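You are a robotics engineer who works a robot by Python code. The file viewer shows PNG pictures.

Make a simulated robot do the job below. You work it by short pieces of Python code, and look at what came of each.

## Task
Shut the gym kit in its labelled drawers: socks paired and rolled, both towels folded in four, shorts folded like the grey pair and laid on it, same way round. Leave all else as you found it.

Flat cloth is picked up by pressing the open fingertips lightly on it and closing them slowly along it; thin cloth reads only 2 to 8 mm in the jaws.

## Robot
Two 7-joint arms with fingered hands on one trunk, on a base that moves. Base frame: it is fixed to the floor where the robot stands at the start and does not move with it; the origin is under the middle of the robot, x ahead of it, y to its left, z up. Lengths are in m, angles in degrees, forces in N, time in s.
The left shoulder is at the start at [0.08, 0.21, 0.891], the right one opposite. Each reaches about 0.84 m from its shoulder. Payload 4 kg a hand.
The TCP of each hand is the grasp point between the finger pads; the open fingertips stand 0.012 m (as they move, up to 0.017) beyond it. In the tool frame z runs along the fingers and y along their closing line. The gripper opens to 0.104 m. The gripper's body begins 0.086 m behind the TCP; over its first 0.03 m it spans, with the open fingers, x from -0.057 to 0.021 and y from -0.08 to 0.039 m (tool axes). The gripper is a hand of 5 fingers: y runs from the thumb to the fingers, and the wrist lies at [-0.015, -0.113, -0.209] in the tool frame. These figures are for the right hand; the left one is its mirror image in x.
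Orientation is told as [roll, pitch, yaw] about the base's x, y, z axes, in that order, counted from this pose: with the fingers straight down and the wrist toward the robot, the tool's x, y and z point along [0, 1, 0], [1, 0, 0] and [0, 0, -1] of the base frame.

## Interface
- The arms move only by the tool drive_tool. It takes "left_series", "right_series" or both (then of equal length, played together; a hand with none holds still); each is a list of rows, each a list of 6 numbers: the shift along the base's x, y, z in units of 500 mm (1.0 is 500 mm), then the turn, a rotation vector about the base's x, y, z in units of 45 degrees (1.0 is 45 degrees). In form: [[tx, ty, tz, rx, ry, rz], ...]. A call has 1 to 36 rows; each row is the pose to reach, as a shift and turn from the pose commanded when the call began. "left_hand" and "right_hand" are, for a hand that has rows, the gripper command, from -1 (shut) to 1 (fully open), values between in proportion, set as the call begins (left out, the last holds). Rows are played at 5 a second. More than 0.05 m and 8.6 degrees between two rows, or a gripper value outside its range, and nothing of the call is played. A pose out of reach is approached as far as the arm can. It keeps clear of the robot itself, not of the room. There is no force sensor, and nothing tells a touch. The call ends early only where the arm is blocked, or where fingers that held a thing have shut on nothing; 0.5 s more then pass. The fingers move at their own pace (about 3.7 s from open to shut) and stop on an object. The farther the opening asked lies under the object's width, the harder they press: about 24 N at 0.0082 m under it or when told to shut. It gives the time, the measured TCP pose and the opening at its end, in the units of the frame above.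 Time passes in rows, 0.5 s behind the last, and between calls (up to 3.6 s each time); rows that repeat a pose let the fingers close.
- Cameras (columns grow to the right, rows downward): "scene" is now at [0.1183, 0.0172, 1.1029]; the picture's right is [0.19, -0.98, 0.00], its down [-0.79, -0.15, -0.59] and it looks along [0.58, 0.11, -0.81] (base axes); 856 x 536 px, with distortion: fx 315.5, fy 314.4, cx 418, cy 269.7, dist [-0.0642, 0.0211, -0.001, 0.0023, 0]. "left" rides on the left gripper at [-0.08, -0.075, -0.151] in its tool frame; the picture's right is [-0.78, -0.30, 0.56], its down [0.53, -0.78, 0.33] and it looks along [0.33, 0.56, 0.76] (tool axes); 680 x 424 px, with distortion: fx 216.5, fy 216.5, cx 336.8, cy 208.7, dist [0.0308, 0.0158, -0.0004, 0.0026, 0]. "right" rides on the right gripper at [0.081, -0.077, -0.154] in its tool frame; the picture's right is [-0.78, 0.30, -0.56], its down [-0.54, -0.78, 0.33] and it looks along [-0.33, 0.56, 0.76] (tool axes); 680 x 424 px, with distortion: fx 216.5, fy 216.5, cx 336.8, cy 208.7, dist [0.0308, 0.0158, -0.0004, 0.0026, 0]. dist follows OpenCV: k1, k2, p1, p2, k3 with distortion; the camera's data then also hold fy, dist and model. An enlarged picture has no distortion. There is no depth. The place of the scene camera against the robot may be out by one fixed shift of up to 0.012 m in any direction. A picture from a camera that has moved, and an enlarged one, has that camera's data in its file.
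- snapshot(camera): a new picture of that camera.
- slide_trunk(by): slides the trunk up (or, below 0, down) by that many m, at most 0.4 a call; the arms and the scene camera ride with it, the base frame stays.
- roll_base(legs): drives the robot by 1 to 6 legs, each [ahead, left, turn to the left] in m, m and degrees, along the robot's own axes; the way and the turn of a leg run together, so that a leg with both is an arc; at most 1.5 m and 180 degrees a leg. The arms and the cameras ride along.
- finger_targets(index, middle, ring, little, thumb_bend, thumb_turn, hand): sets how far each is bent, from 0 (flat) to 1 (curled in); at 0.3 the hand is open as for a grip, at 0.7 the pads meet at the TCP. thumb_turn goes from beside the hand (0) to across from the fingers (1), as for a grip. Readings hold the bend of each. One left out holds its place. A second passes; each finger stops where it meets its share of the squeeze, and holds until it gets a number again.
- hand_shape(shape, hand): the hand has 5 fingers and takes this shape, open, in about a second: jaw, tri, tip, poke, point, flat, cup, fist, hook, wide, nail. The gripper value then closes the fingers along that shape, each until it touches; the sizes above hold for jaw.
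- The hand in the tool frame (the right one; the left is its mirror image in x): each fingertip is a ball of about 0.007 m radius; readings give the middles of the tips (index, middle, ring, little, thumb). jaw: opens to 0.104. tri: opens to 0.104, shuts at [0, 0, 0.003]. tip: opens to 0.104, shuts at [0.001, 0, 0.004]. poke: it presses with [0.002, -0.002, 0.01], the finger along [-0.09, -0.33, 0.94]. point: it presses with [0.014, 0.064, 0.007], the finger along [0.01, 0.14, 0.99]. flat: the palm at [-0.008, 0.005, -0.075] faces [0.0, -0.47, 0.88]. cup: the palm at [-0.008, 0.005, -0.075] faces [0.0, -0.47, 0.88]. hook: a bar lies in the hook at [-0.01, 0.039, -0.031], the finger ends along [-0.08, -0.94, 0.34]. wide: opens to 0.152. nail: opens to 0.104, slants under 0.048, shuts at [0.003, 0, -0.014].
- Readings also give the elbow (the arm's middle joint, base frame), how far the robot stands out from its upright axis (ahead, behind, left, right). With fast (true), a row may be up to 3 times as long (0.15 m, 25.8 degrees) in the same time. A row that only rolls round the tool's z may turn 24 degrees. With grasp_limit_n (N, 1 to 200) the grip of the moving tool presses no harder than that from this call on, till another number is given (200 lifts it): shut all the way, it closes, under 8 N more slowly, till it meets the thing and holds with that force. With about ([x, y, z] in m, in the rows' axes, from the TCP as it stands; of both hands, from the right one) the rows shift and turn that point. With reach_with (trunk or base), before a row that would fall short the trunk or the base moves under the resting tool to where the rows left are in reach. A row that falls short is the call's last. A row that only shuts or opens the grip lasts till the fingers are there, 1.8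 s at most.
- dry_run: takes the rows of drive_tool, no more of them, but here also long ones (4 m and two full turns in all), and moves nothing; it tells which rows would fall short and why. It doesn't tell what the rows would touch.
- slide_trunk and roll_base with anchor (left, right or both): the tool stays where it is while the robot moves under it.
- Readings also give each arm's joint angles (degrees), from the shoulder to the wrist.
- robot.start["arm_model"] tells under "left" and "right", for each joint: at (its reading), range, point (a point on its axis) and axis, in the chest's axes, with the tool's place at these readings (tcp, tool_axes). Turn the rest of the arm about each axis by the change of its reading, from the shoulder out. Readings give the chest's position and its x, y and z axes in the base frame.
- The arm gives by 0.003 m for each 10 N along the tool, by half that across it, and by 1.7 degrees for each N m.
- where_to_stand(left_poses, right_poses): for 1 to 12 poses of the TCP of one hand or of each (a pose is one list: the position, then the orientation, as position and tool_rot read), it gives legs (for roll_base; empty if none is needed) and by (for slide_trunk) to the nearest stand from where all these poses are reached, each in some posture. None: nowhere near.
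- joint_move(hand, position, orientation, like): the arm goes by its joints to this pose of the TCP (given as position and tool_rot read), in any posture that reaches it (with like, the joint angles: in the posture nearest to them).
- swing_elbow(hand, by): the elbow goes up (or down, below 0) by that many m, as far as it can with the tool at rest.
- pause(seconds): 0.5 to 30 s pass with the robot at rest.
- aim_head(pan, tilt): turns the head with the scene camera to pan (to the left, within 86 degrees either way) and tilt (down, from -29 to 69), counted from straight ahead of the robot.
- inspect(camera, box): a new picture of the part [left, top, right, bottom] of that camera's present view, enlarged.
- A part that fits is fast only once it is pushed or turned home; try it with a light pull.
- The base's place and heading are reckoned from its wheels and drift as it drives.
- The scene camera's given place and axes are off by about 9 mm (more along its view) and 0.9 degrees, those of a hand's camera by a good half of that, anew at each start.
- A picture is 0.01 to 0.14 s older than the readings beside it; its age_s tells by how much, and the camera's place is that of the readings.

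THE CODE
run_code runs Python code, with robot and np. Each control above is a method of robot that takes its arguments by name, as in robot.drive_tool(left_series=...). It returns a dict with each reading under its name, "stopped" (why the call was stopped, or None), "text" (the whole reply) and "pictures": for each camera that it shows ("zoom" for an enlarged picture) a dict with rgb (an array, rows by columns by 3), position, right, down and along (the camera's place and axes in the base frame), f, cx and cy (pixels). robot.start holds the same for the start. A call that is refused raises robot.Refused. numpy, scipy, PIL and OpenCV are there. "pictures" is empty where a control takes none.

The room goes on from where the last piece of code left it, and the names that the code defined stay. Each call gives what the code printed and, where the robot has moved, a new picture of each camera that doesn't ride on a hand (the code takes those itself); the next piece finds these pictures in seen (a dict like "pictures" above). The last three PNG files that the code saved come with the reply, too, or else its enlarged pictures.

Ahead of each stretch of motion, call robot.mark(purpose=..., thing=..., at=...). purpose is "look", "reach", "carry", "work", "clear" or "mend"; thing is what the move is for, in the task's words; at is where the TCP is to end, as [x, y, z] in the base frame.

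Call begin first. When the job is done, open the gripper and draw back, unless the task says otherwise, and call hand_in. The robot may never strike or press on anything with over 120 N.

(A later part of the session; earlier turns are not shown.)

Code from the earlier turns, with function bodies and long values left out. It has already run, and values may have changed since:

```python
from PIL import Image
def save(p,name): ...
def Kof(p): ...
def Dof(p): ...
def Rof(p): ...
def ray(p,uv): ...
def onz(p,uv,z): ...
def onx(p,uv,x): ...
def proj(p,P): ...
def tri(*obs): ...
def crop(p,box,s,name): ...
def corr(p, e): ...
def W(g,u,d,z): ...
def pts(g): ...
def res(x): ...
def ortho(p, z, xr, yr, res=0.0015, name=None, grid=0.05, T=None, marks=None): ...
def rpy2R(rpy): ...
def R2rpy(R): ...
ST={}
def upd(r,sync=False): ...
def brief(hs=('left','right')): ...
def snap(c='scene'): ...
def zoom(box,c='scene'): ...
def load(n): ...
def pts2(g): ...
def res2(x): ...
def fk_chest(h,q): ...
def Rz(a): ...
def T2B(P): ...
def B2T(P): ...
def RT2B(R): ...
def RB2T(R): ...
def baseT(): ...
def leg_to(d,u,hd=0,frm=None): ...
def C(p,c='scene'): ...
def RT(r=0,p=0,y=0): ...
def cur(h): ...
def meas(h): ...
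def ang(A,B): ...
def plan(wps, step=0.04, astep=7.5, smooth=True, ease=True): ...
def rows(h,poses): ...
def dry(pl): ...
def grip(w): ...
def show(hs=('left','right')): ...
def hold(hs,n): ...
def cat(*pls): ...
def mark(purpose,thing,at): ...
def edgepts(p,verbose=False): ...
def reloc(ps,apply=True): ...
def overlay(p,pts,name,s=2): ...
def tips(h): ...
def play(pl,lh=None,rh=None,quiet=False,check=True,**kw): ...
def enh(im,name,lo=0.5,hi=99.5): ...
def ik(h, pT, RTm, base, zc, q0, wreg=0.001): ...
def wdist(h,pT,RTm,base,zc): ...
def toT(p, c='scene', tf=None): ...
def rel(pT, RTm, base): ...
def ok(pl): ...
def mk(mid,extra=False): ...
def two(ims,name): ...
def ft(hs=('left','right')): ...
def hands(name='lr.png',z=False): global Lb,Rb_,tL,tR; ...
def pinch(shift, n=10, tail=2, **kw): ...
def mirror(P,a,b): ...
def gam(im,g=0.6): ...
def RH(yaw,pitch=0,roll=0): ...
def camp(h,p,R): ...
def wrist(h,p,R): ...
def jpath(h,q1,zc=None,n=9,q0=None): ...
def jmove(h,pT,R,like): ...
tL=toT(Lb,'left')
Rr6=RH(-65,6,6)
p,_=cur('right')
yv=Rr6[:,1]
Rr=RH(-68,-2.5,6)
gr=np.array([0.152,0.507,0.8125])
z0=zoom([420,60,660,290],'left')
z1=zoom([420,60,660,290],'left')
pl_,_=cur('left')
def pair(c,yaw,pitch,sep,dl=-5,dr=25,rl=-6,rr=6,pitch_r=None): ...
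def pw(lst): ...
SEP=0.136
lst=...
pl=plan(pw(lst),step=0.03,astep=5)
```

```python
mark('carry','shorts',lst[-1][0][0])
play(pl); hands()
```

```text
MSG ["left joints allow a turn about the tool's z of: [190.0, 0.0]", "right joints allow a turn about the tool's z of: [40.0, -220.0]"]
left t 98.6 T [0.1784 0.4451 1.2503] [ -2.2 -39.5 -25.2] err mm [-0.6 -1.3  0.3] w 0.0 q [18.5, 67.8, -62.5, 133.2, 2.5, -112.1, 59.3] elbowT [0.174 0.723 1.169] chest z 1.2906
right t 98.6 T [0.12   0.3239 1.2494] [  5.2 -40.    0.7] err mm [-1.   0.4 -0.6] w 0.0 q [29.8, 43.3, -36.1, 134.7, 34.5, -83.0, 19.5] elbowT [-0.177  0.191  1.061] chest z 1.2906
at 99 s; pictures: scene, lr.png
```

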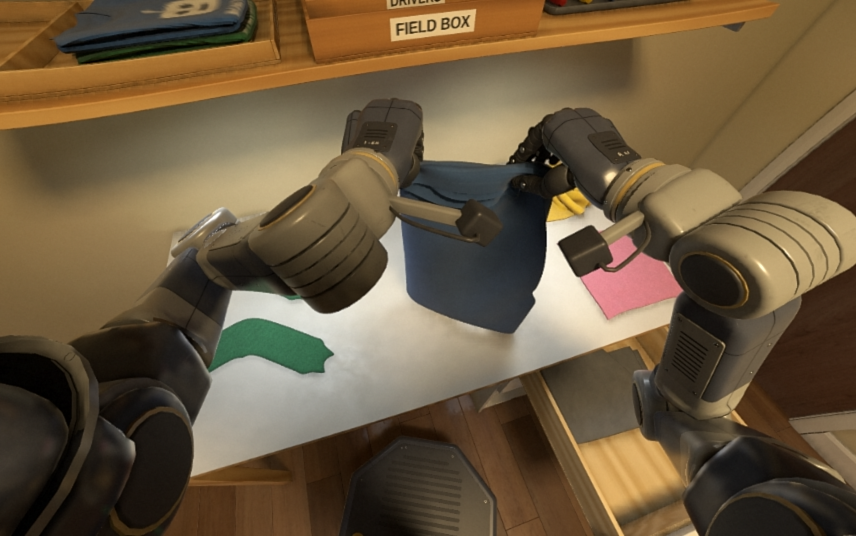

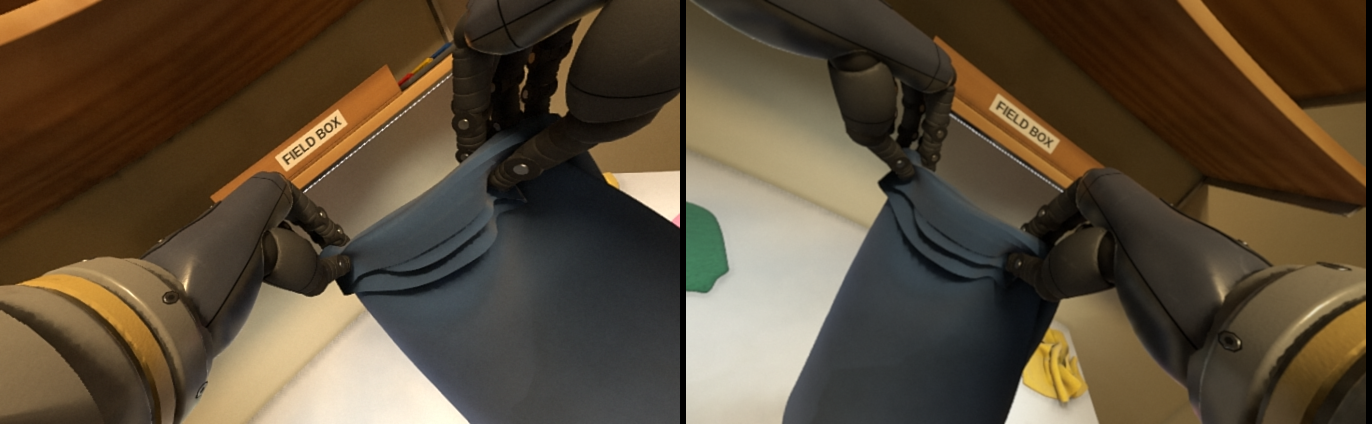

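```python
Z=zoom([380,140,600,350]); Image.fromarray(gam(Z['rgb'],0.7)).save('z.png'); tz=toT(Z)
S=snap(); ts=toT(S); b=baseT()
def inb(P): return (Rz(-np.radians(b[2]))@(np.array(P)-[b[0],b[1],0])).round(3)
for uv in [(406,292),(513,333),(535,300)]: print(uv,inb(onz(ts,uv,0.85)))
print(inb(cur('left')[0]),inb(cur('right')[0]))
```

```text
(406, 292) [0.493 0.092 0.85 ]
(513, 333) [ 0.422 -0.158  0.85 ]
(535, 300) [ 0.513 -0.211  0.85 ]
[0.459 0.068 1.25 ] [ 0.459 -0.068  1.25 ]
at 103 s; pictures: z.png
```

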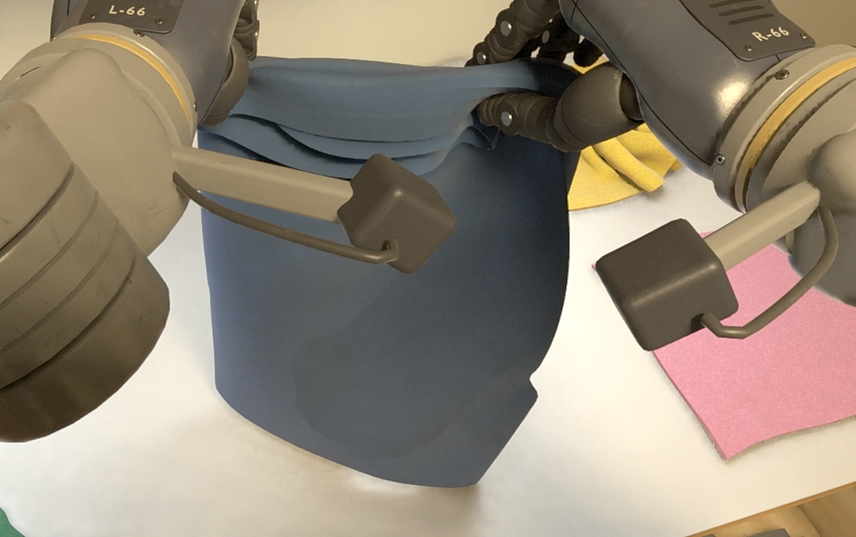

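```python
mark('carry','shorts',[-0.18,0.11,1.25])
r=upd(robot.roll_base(legs=[leg_to(-0.64,0.04,0)]),True); print(r['stopped'])
upd(robot.aim_head(pan=0,tilt=60),True)
S=snap(); reloc(S); print(baseT()); show(); hands()
```

```text
None
reloc shift mm [-1.7  7.6] deg 0.21 {'F': (8, 0.0), 'R': (12, -2.5), 'L': (28, 0.2)} mad 0.53
[-0.6423  0.0355 -0.5969]
left t 108.0 T [-0.1842  0.0985  1.2497] [ -2.  -39.5  -0.7] err mm [0. 0. 0.] w 0.0 q [18.6, 67.8, -62.6, 133.2, 2.6, -111.9, 59.2] elbowT [-0.305  0.349  1.169] chest z 1.2906
right t 108.0 T [-0.186  -0.0355  1.2496] [  5.1 -40.1  25.8] err mm [0. 0. 0.] w 0.0 q [29.7, 43.4, -36.0, 134.5, 34.6, -82.7, 19.3] elbowT [-0.401 -0.282  1.062] chest z 1.2906
at 108 s; pictures: scene, lr.png
```

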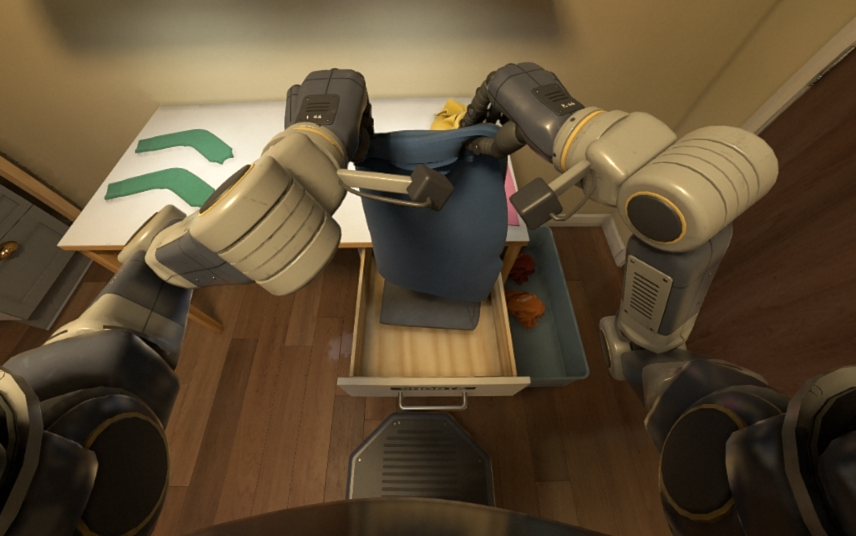

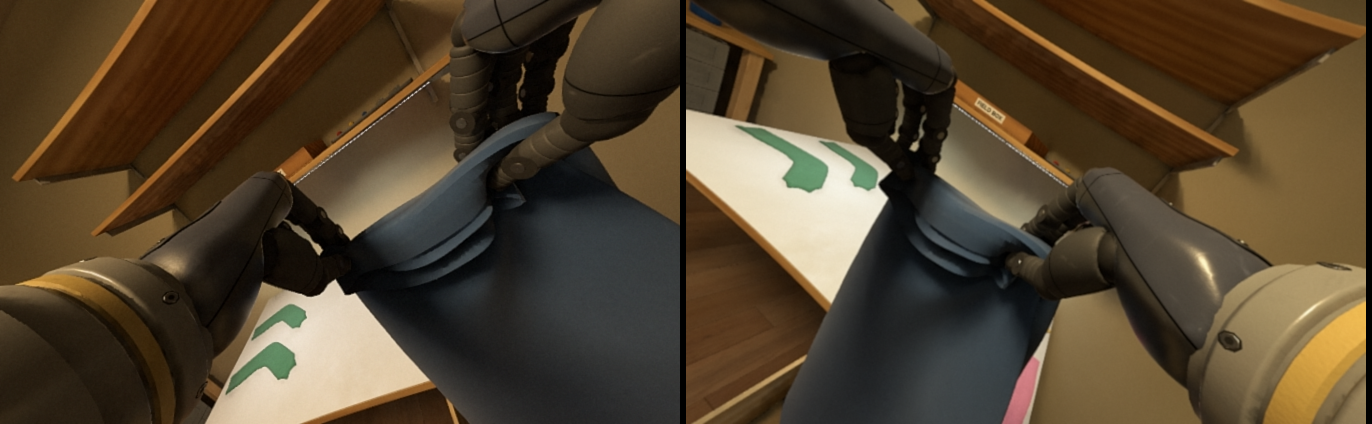

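```python
TZ=0.7995; DF=-0.029; UR=-0.268; UL=1.080
reloc(S)
Z=zoom([320,220,560,420]); tz=toT(Z); save(Z,'z.png')
ortho(tz,0.622,(-0.40,0.10),(-0.3,0.3),res=0.00075,name='o.png')
ortho(tz,0.765,(-0.45,0.05),(-0.3,0.3),res=0.00075,name='o2.png');
```

```text
reloc shift mm [-0.3 -3.3] deg 0.0 {'F': (6, -0.0), 'R': (12, 0.6), 'L': (28, -0.2)} mad 0.45
at 110 s; pictures: z.png, o.png, o2.png
```

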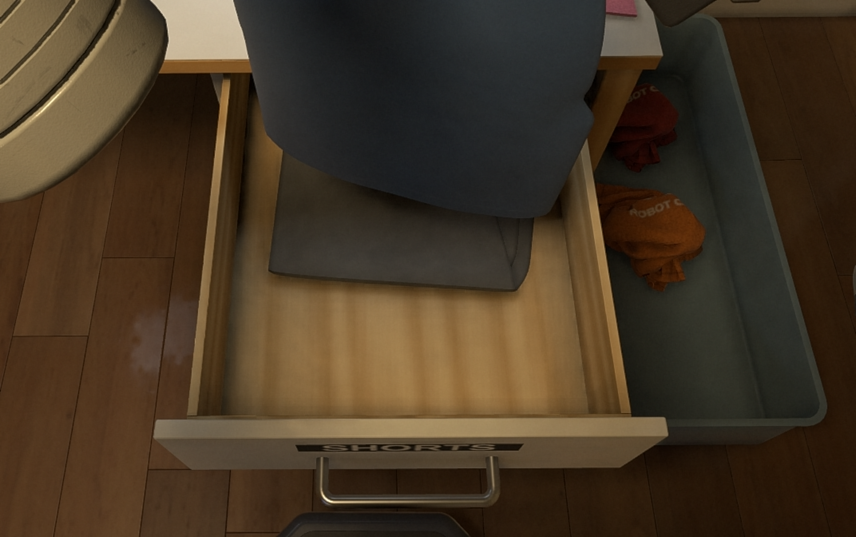

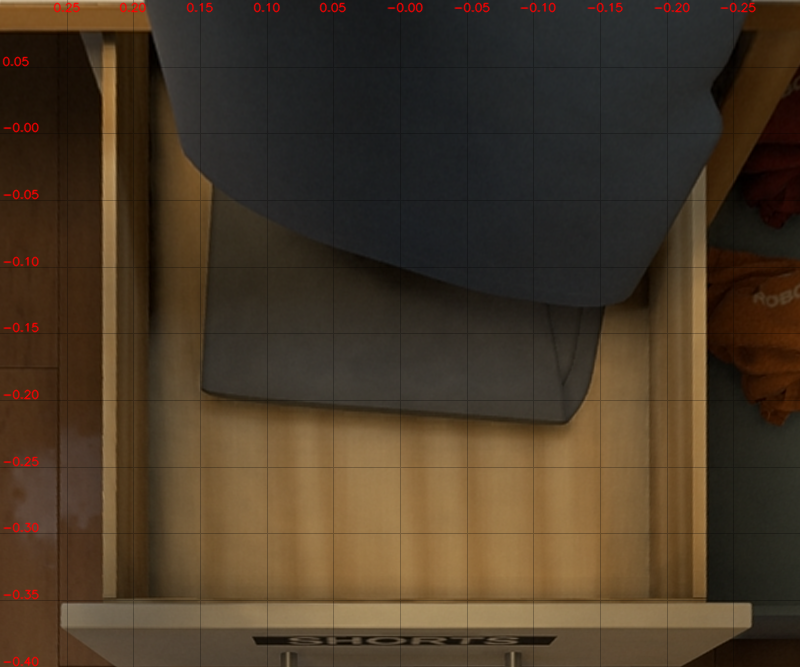

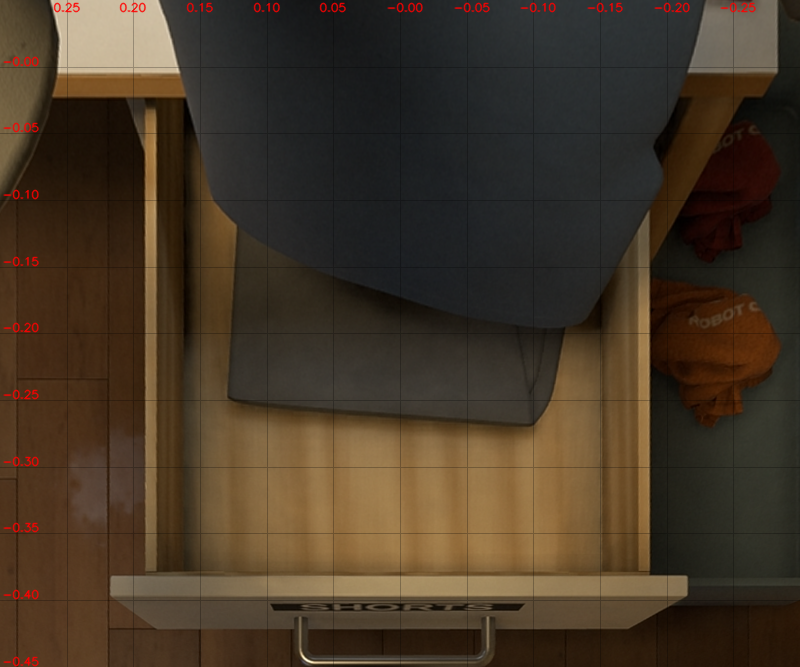

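```python
mark('carry','shorts',[-0.07,0.075,1.05])
upd(robot.slide_trunk(by=-0.16),True); show()
A=pair([-0.085,0.008,1.05],13,-40,SEP,dl=0,dr=26,rl=-2,rr=5)
pl=plan(pw([A]),step=0.018,astep=3); play(pl)
S=snap(); Z=zoom([320,170,560,400]); tz=toT(Z); Image.fromarray(gam(Z['rgb'],0.7)).save('z.png')
ortho(tz,0.635,(-0.40,0.10),(-0.3,0.3),res=0.00075,name='o.png'); hands()
```

```text
left t 112.6 T [-0.1846  0.1017  1.0904] [ -2.  -39.5  -0.7] err mm [0. 0. 0.] w 0.0 q [18.5, 67.8, -62.4, 133.2, 2.6, -112.0, 59.1] elbowT [-0.304  0.352  1.009] chest z 1.1307
right t 112.6 T [-0.1863 -0.0321  1.0899] [  5.1 -40.1  25.8] err mm [0. 0. 0.] w 0.0 q [29.7, 43.4, -36.0, 134.5, 34.7, -82.7, 19.3] elbowT [-0.4   -0.279  0.902] chest z 1.1307
MSG ["left joints allow a turn about the tool's z of: [230.0, -160.0]", "right joints allow a turn about the tool's z of: [100.0, -170.0]"]
left t 114.9 T [-0.0997  0.0727  1.0496] [ -2.1 -40.   12.9] err mm [ 0.6 -1.6 -0.4] w 0.0 q [10.1, 66.2, -70.4, 109.9, -11.4, -107.3, 68.9] elbowT [-0.295  0.314  1.004] chest z 1.1313
right t 114.9 T [-0.0692 -0.0588  1.0492] [  5.3 -40.4  38.6] err mm [ 0.5 -0.5 -0.8] w 0.0 q [33.1, 44.0, -32.3, 102.9, 61.9, -64.0, -15.6] elbowT [-0.404 -0.288  0.904] chest z 1.1313
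at 116 s; pictures: scene, z.png, o.png, lr.png
```

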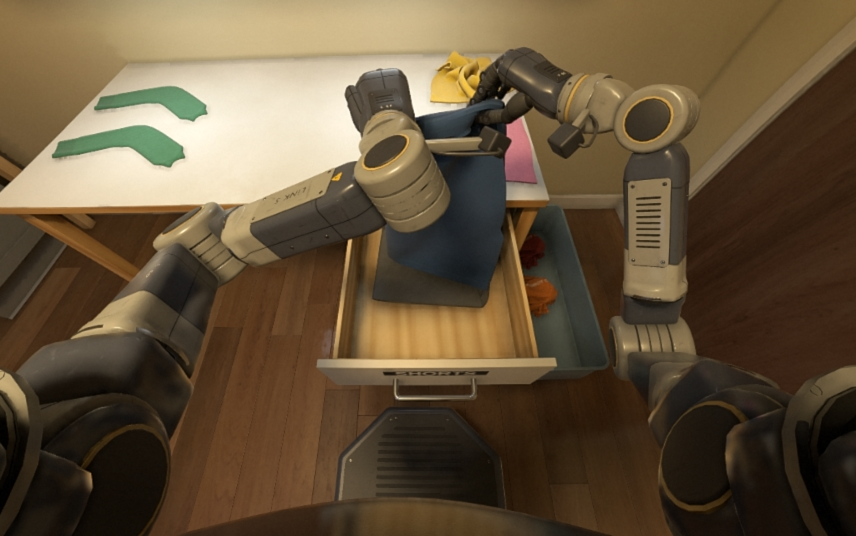

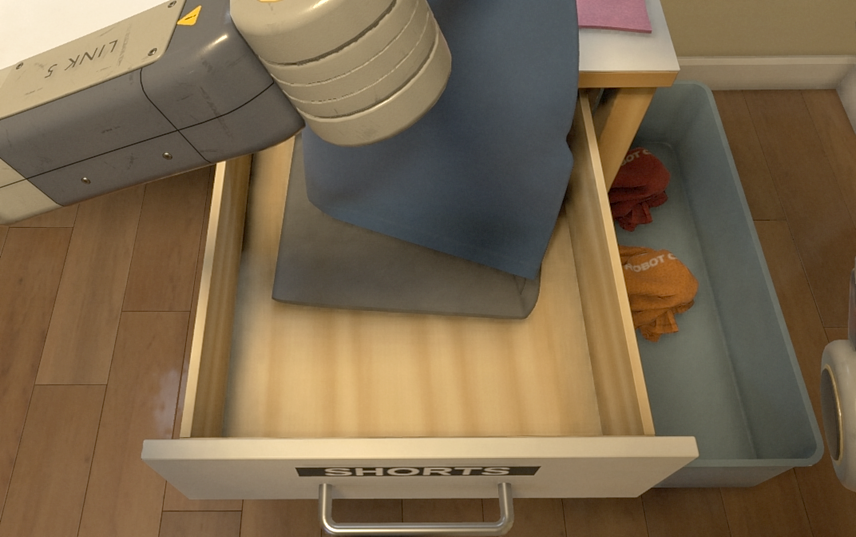

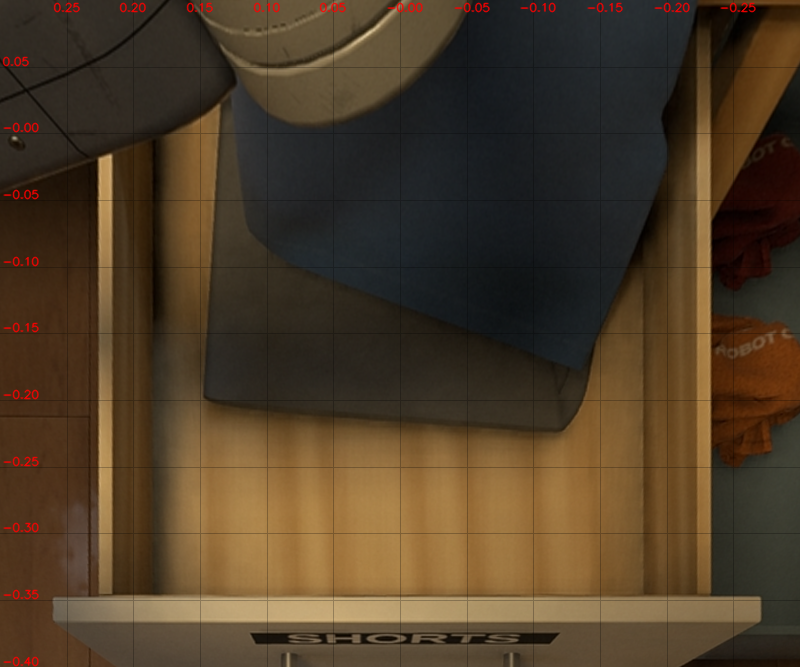

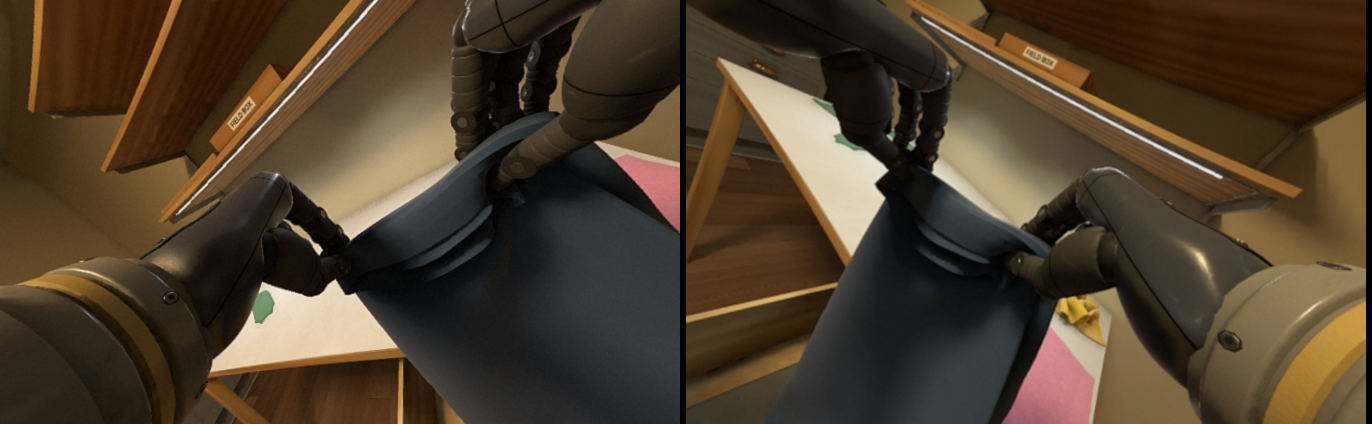

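```python
a,b_=pair([-0.075,0.012,1.078],13,-40,SEP,dl=0,dr=26,rl=-2,rr=5)
A=((a[0]+[0,0,-0.006],a[1]),(b_[0]+[0,0,0.006],b_[1]))
mark('mend','shorts',A[0][0])
play(plan(pw([A]),step=0.012,astep=3))
def look_drawer(z=0.635,box=(320,170,560,400)):
    global tz
    Z=zoom(box); tz=toT(Z); Image.fromarray(gam(Z['rgb'],0.65)).save('z.png')
    ortho(tz,z,(-0.40,0.10),(-0.3,0.3),res=0.00075,name='o.png'); Image.fromarray(gam(np.array(Image.open('o.png')),0.7)).save('o.png')
look_drawer(0.65); hands()
```

```text
MSG ["left joints allow a turn about the tool's z of: [220.0, -160.0]", "right joints allow a turn about the tool's z of: [160.0, -170.0]"]
left t 117.2 T [-0.0893  0.0766  1.0711] [ -2.2 -40.   12.9] err mm [ 1.  -1.6 -0.9] w 0.0 q [10.1, 69.6, -67.4, 108.5, -7.9, -106.7, 67.1] elbowT [-0.289  0.315  1.019] chest z 1.1307
right t 117.2 T [-0.0591 -0.0542  1.0825] [  5.2 -40.2  39. ] err mm [ 0.6  0.1 -1.5] w 0.0 q [30.7, 51.0, -30.8, 100.0, 62.5, -65.7, -11.7] elbowT [-0.377 -0.294  0.929] chest z 1.1307
at 119 s; pictures: scene, z.png, o.png, lr.png
```

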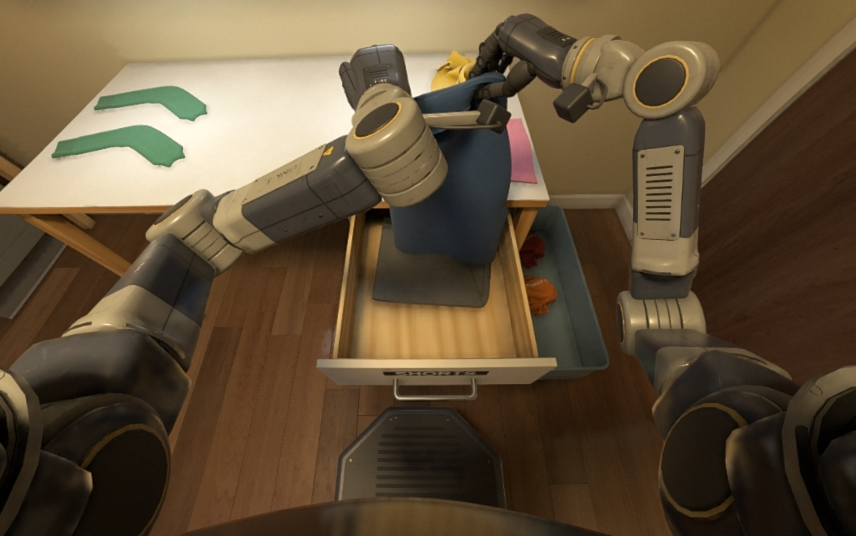

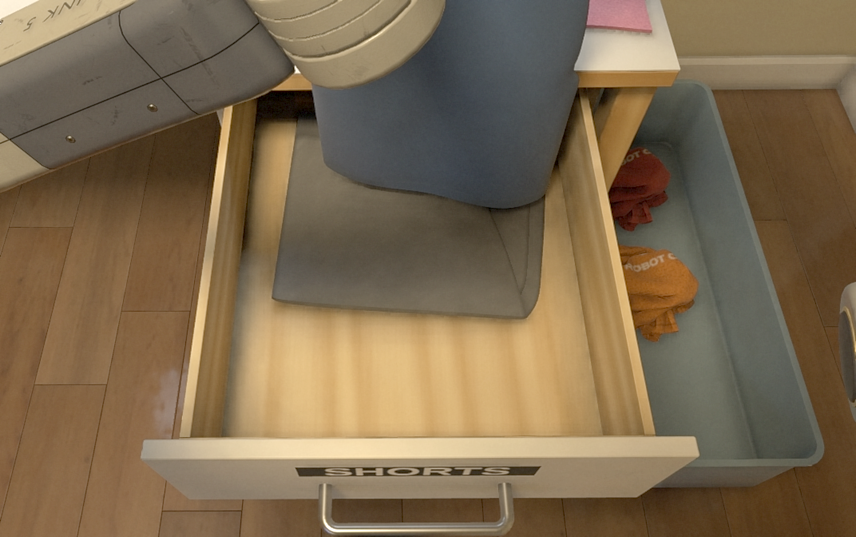

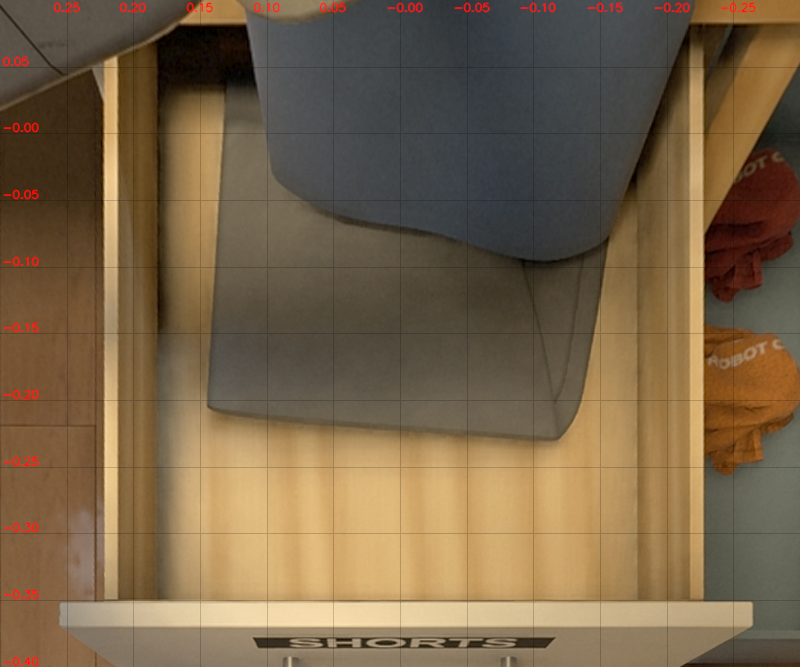

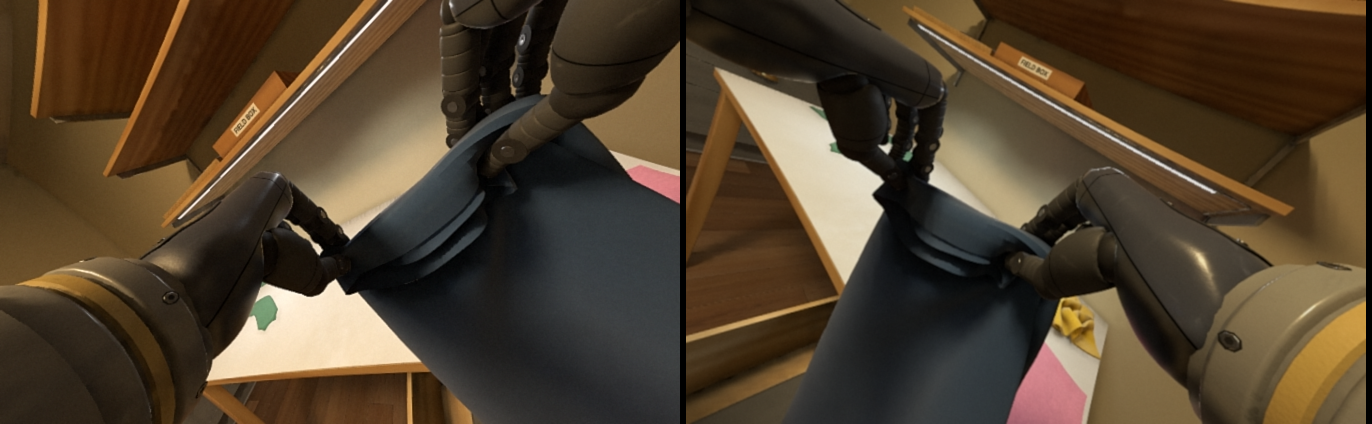

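```python
def pz(c,yaw,pitch,dz=0.0,**k):
    a,b_=pair(c,yaw,pitch,SEP,**k); return ((a[0]+[0,0,-dz],a[1]),(b_[0]+[0,0,dz],b_[1]))
lst=[pz([-0.055,0.014,1.068],13,-40,0.006,dl=0,dr=26,rl=-2,rr=5),
     pz([-0.068,0.016,1.035],12,-40,0.006,dl=0,dr=26,rl=-2,rr=5),
     pz([-0.16,0.025,0.955],6,-37,0.004,dl=0,dr=26,rl=-2,rr=5),
     pz([-0.27,0.035,0.85],0,-35,0.002,dl=2,dr=27,rl=-1,rr=5)]
pl=plan(pw(lst),step=0.016,astep=3); print(ok(pl))
lst2=[pz([-0.235,0.04,0.775],-1,-38,0,dl=3,dr=27,rl=-1,rr=4),pz([-0.13,0.047,0.705],-2,-42,0,dl=5,dr=28,rl=0,rr=3),pz([-0.05,0.05,0.672],-3,-42,0,dl=6,dr=30,rl=0,rr=2),pz([-0.015,0.05,0.66],-3,-40,0,dl=6,dr=30,rl=0,rr=2)]
print(ok(plan(pw(lst+lst2),step=0.03)))
mark('work','shorts',lst[-1][0][0])
play(pl); look_drawer(0.63); hands()
```

```text
23 rows: every row is in reach
24 rows: every row is in reach
MSG ["left joints allow a turn about the tool's z of: [80.0, -40.0]", "right joints allow a turn about the tool's z of: [0.0, -100.0]"]
left t 126.1 T [-0.2699  0.1023  0.8476] [ -1.4 -35.    2.4] err mm [ 0.1 -0.7 -0.4] w 0.0 q [39.7, 44.4, -133.1, 126.4, -41.3, -105.7, 94.0] elbowT [-0.399  0.4    0.925] chest z 1.1298
right t 126.1 T [-0.2702 -0.0328  0.8512] [  5.2 -35.3  26.7] err mm [-0.2  0.2 -0.8] w 0.0 q [21.9, -34.1, -16.7, 131.4, 47.7, -47.8, -56.2] elbowT [-0.735 -0.106  0.892] chest z 1.1298
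at 127 s; pictures: scene, z.png, o.png, lr.png
```

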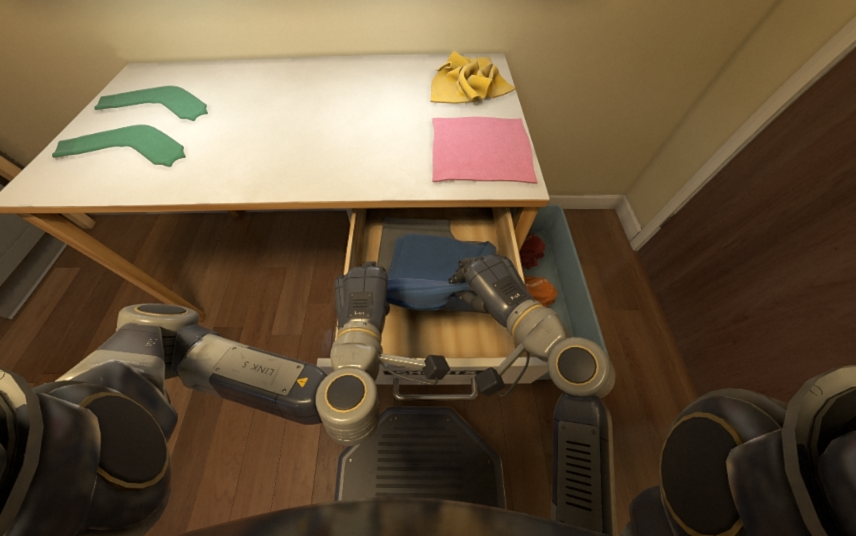

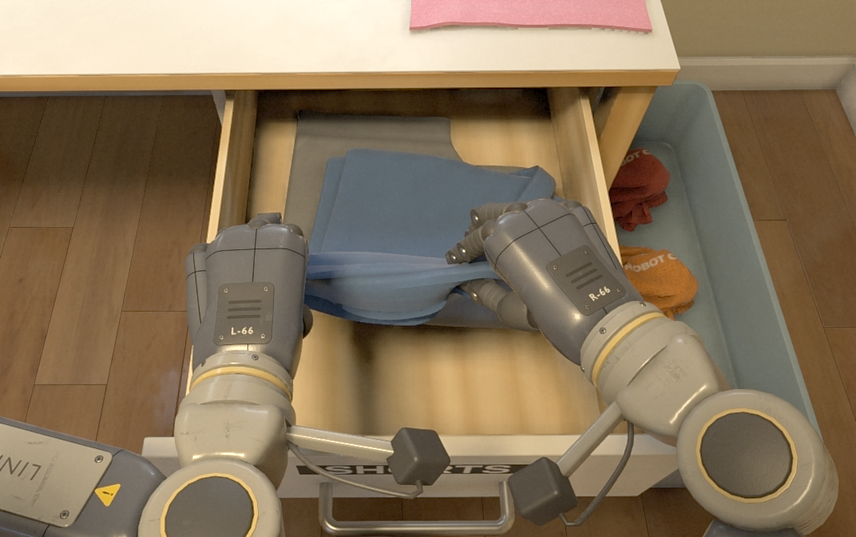

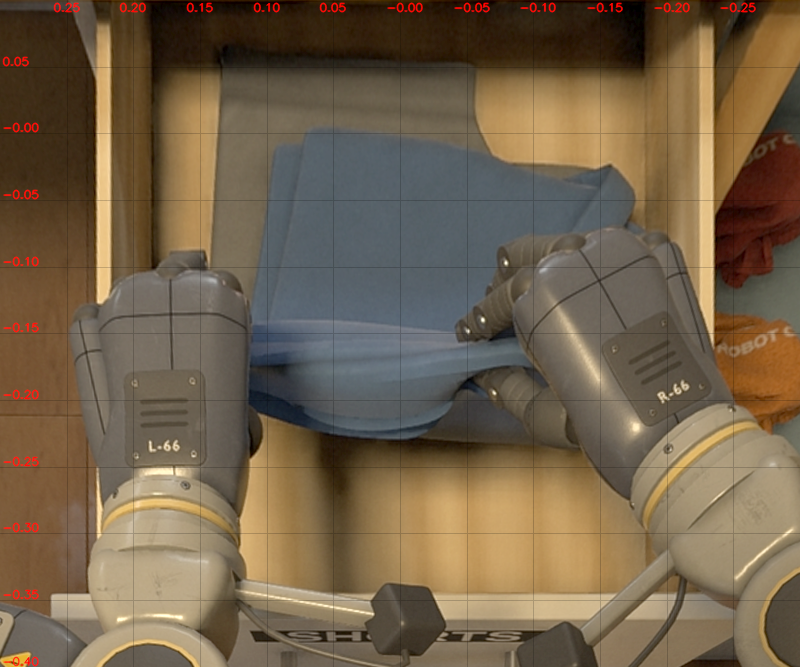

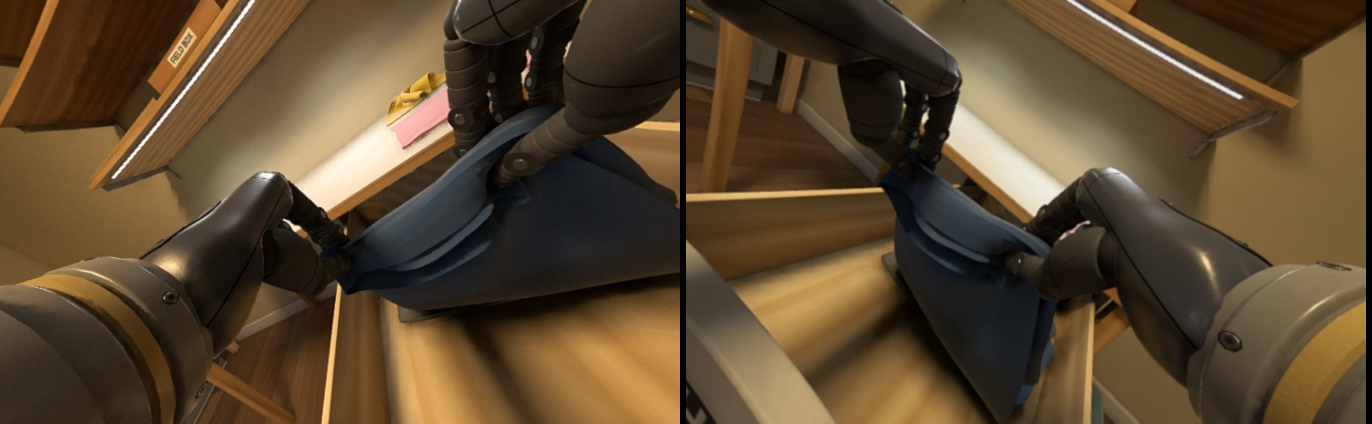

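```python
Z=zoom([440,215,520,285]); Image.fromarray(gam(Z['rgb'],0.6)).save('z.png')
two([gam(zoom([540,100,680,300],'left')['rgb'],0.5),gam(zoom([260,260,420,424],'right')['rgb'],0.5)],'lrz.png')
lst2=[pz([-0.225,0.04,0.79],-1,-38,0,dl=3,dr=27,rl=-1,rr=4),pz([-0.13,0.044,0.72],-3,-42,0,dl=6,dr=29,rl=0,rr=3),pz([-0.055,0.046,0.675],-4,-42,0,dl=7,dr=30,rl=0,rr=2),pz([-0.018,0.046,0.662],-4,-40,0,dl=7,dr=30,rl=0,rr=2)]
pl=plan(pw(lst2),step=0.018,astep=3); print(ok(pl))
for a,b_ in list(zip(pl['left'],pl['right']))[::3]+[(pl['left'][-1],pl['right'][-1])]:
    print(a[0].round(3),'wL',wrist('left',*a).round(3),'wR',wrist('right',*b_).round(3),'cam gap',np.linalg.norm(camp('left',*a)-camp('right',*b_)).round(3),'knuckle',(a[0]+a[1]@[0,0.05,-0.06]).round(3))
```

```text
19 rows: every row is in reach
[-0.265  0.104  0.84 ] wL [-0.478  0.115  0.945] wR [-0.439 -0.157  0.946] cam gap 0.066 knuckle [-0.259  0.105  0.918]
[-0.232  0.107  0.799] wL [-0.45   0.118  0.895] wR [-0.415 -0.151  0.895] cam gap 0.064 knuckle [-0.229  0.109  0.877]
[-0.193  0.11   0.764] wL [-0.413  0.118  0.854] wR [-0.381 -0.148  0.853] cam gap 0.062 knuckle [-0.192  0.11   0.842]
[-0.148  0.111  0.734] wL [-0.371  0.116  0.817] wR [-0.342 -0.146  0.816] cam gap 0.061 knuckle [-0.15   0.111  0.812]
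[-0.103  0.113  0.704] wL [-0.327  0.116  0.784] wR [-0.3   -0.143  0.783] cam gap 0.06 knuckle [-0.106  0.113  0.782]
[-0.056  0.114  0.678] wL [-0.28   0.117  0.757] wR [-0.256 -0.14   0.757] cam gap 0.06 knuckle [-0.059  0.114  0.756]
[-0.013  0.114  0.662] wL [-0.235  0.117  0.749] wR [-0.211 -0.139  0.749] cam gap 0.059 knuckle [-0.014  0.114  0.74 ]
[-0.013  0.114  0.662] wL [-0.235  0.117  0.749] wR [-0.211 -0.139  0.749] cam gap 0.059 knuckle [-0.014  0.114  0.74 ]
at 127 s; pictures: scene, z.png, lrz.png
```

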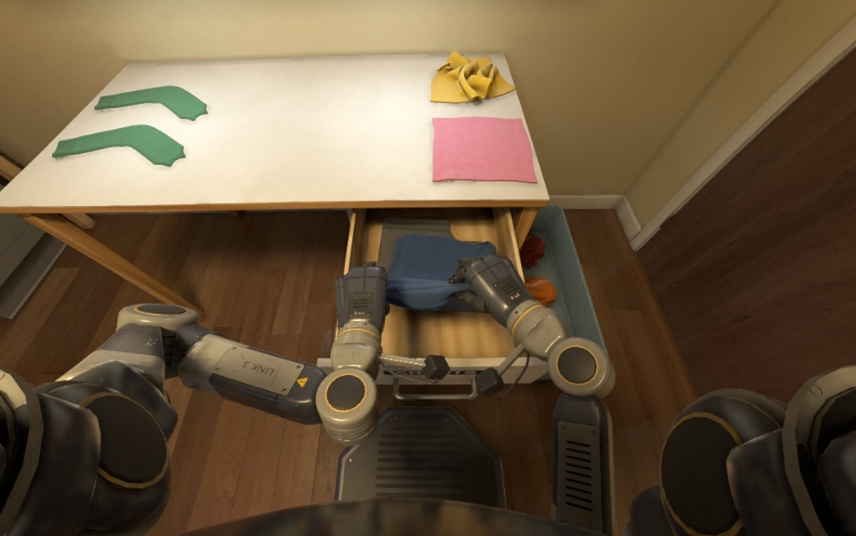

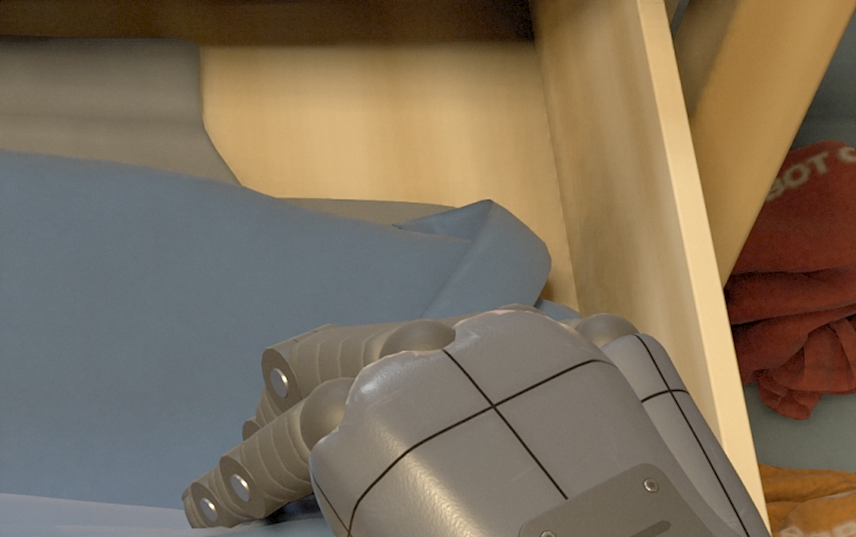

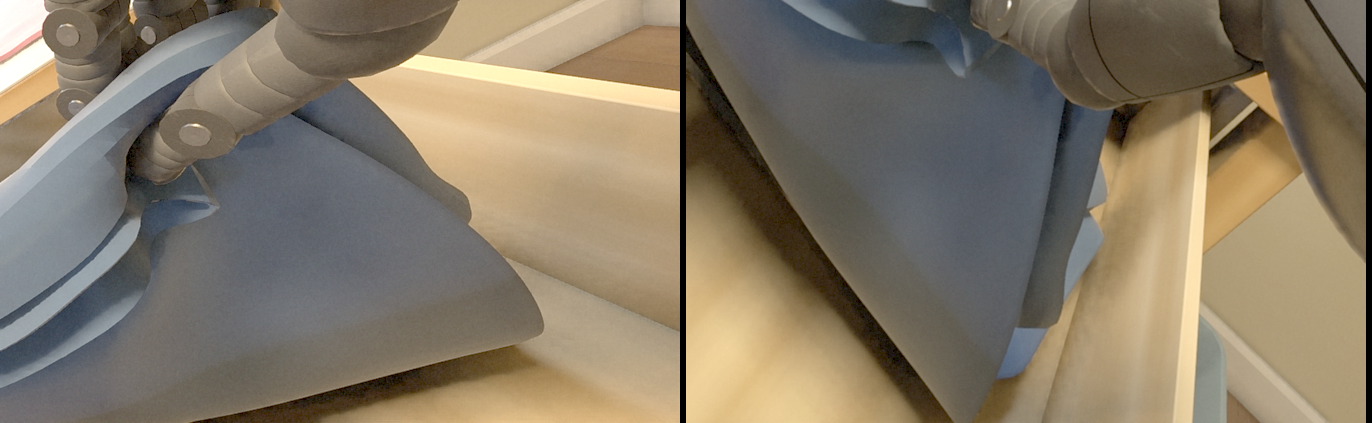

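```python
mark('work','shorts',[-0.013,0.114,0.662])
keep={h:cur(h) for h in ('left','right')}
r=upd(robot.slide_trunk(by=0.04,anchor='both'),True); print(r['stopped']); show()
lst2=[pz([-0.22,0.04,0.79],-1,-28,0,dl=3,dr=28,rl=-1,rr=5),pz([-0.13,0.044,0.725],-3,-28,0,dl=6,dr=31,rl=0,rr=4),pz([-0.065,0.046,0.682],-4,-31,0,dl=7,dr=31,rl=0,rr=3),pz([-0.02,0.046,0.662],-4,-38,0,dl=7,dr=30,rl=0,rr=2)]
pl=plan(pw(lst2),step=0.018,astep=3); print(ok(pl))
print([round(float(np.linalg.norm(camp('left',*a)-camp('right',*b))),3) for a,b in zip(pl['left'],pl['right'])])
def fore(h,dq=-0.39):
    w=wrist(h,*meas(h)); e=B2T(ST[h+'_elbow']); s=(dq-w[0])/(e[0]-w[0]); print(h,'wrist',w.round(3),'elbow',e.round(3),'forearm over front',(w+s*(e-w)).round(3))
k=11
play({h:v[:k] for h,v in pl.items()}); fore('left'); fore('right'); rest={h:v[k:] for h,v in pl.items()}
look_drawer(0.63); hands()
```

```text
None
left t 128.0 T [-0.27    0.1024  0.8474] [ -1.4 -35.    2.3] err mm [0. 0. 0.] w 0.0 q [41.1, 44.0, -138.7, 119.8, -42.8, -102.8, 101.3] elbowT [-0.403  0.402  0.965] chest z 1.1702
right t 128.0 T [-0.2704 -0.0324  0.8508] [  5.2 -35.2  26.7] err mm [0. 0. 0.] w 0.0 q [19.6, -35.4, -13.7, 124.2, 56.1, -42.7, -66.1] elbowT [-0.742 -0.11   0.937] chest z 1.1702
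19 rows: every row is in reach
[0.065, 0.065, 0.064, 0.063, 0.062, 0.062, 0.062, 0.062, 0.061, 0.061, 0.061, 0.061, 0.061, 0.06, 0.06, 0.06, 0.059, 0.059, 0.058]
MSG ["left joints allow a turn about the tool's z of: [340.0, -130.0]", "right joints allow a turn about the tool's z of: [10.0, -280.0]"]
left t 130.9 T [-0.1316  0.1109  0.7274] [  0.1 -27.8   2.4] err mm [-0.9 -0.9 -0.4] w 0.0 q [36.1, 45.3, -121.1, 87.2, -29.1, -69.7, 107.4] elbowT [-0.39   0.392  0.967] chest z 1.1708
right t 130.9 T [-0.1381 -0.0238  0.7277] [  4.  -27.6  28.4] err mm [-0.5  0.3 -0.1] w 0.0 q [20.8, -3.4, -25.4, 86.9, 49.8, -32.5, -55.1] elbowT [-0.598 -0.165  0.872] chest z 1.1708
left wrist [-0.329  0.117  0.86 ] elbow [-0.39   0.392  0.967] forearm over front [-0.39   0.391  0.966]
right wrist [-0.297 -0.143  0.859] elbow [-0.598 -0.165  0.872] forearm over front [-0.39  -0.15   0.863]
at 131 s; pictures: scene, z.png, o.png, lr.png
```

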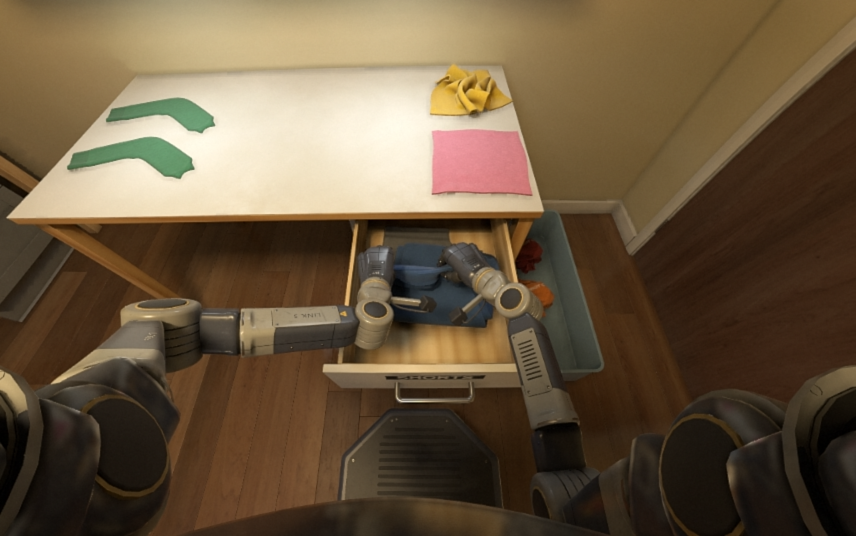

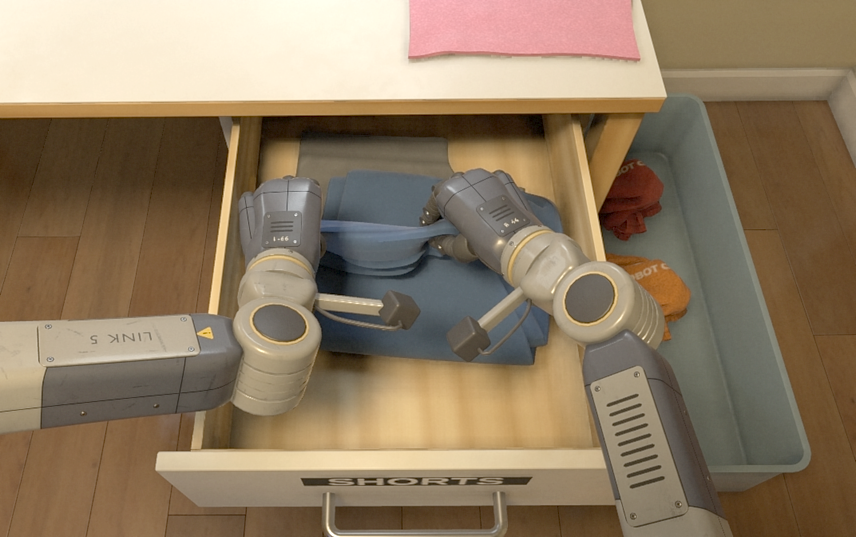

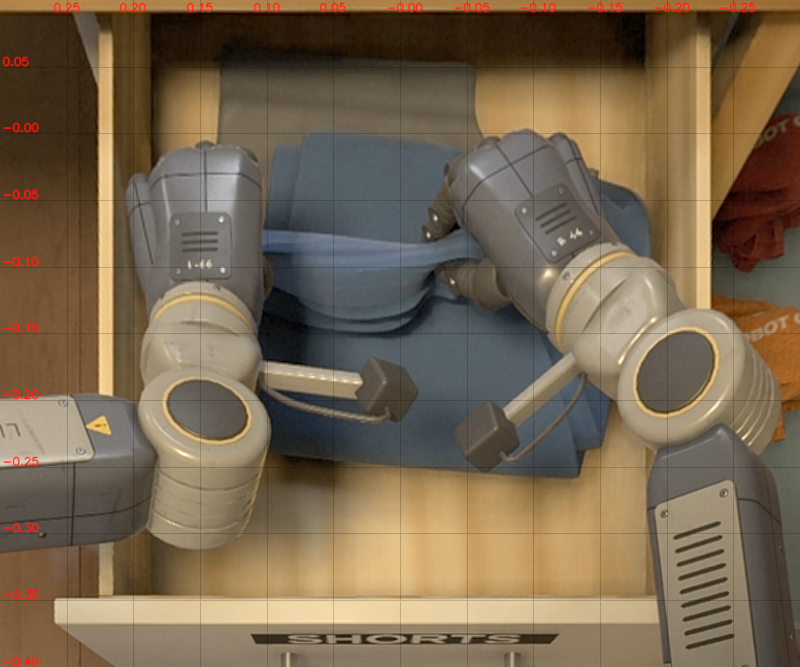

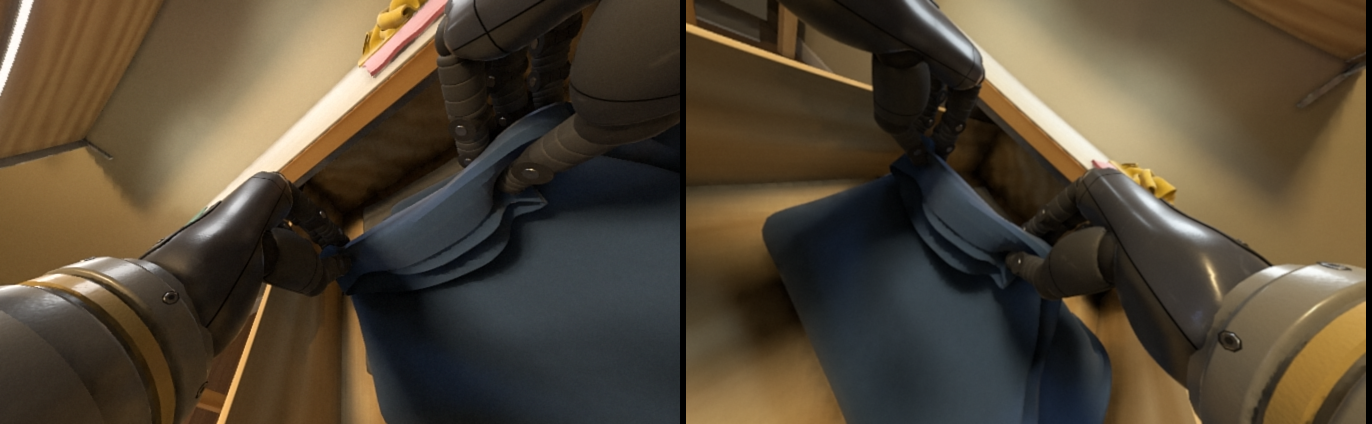

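```python
zl=zoom([280,70,460,250],'left'); zr=zoom([220,70,400,250],'right'); two([gam(zl['rgb'],0.5),gam(zr['rgb'],0.5)],'lrz.png')
Z=zoom([360,205,510,275]); Image.fromarray(gam(Z['rgb'],0.5)).save('z.png')
```

```text
at 131 s; pictures: lrz.png, z.png
```

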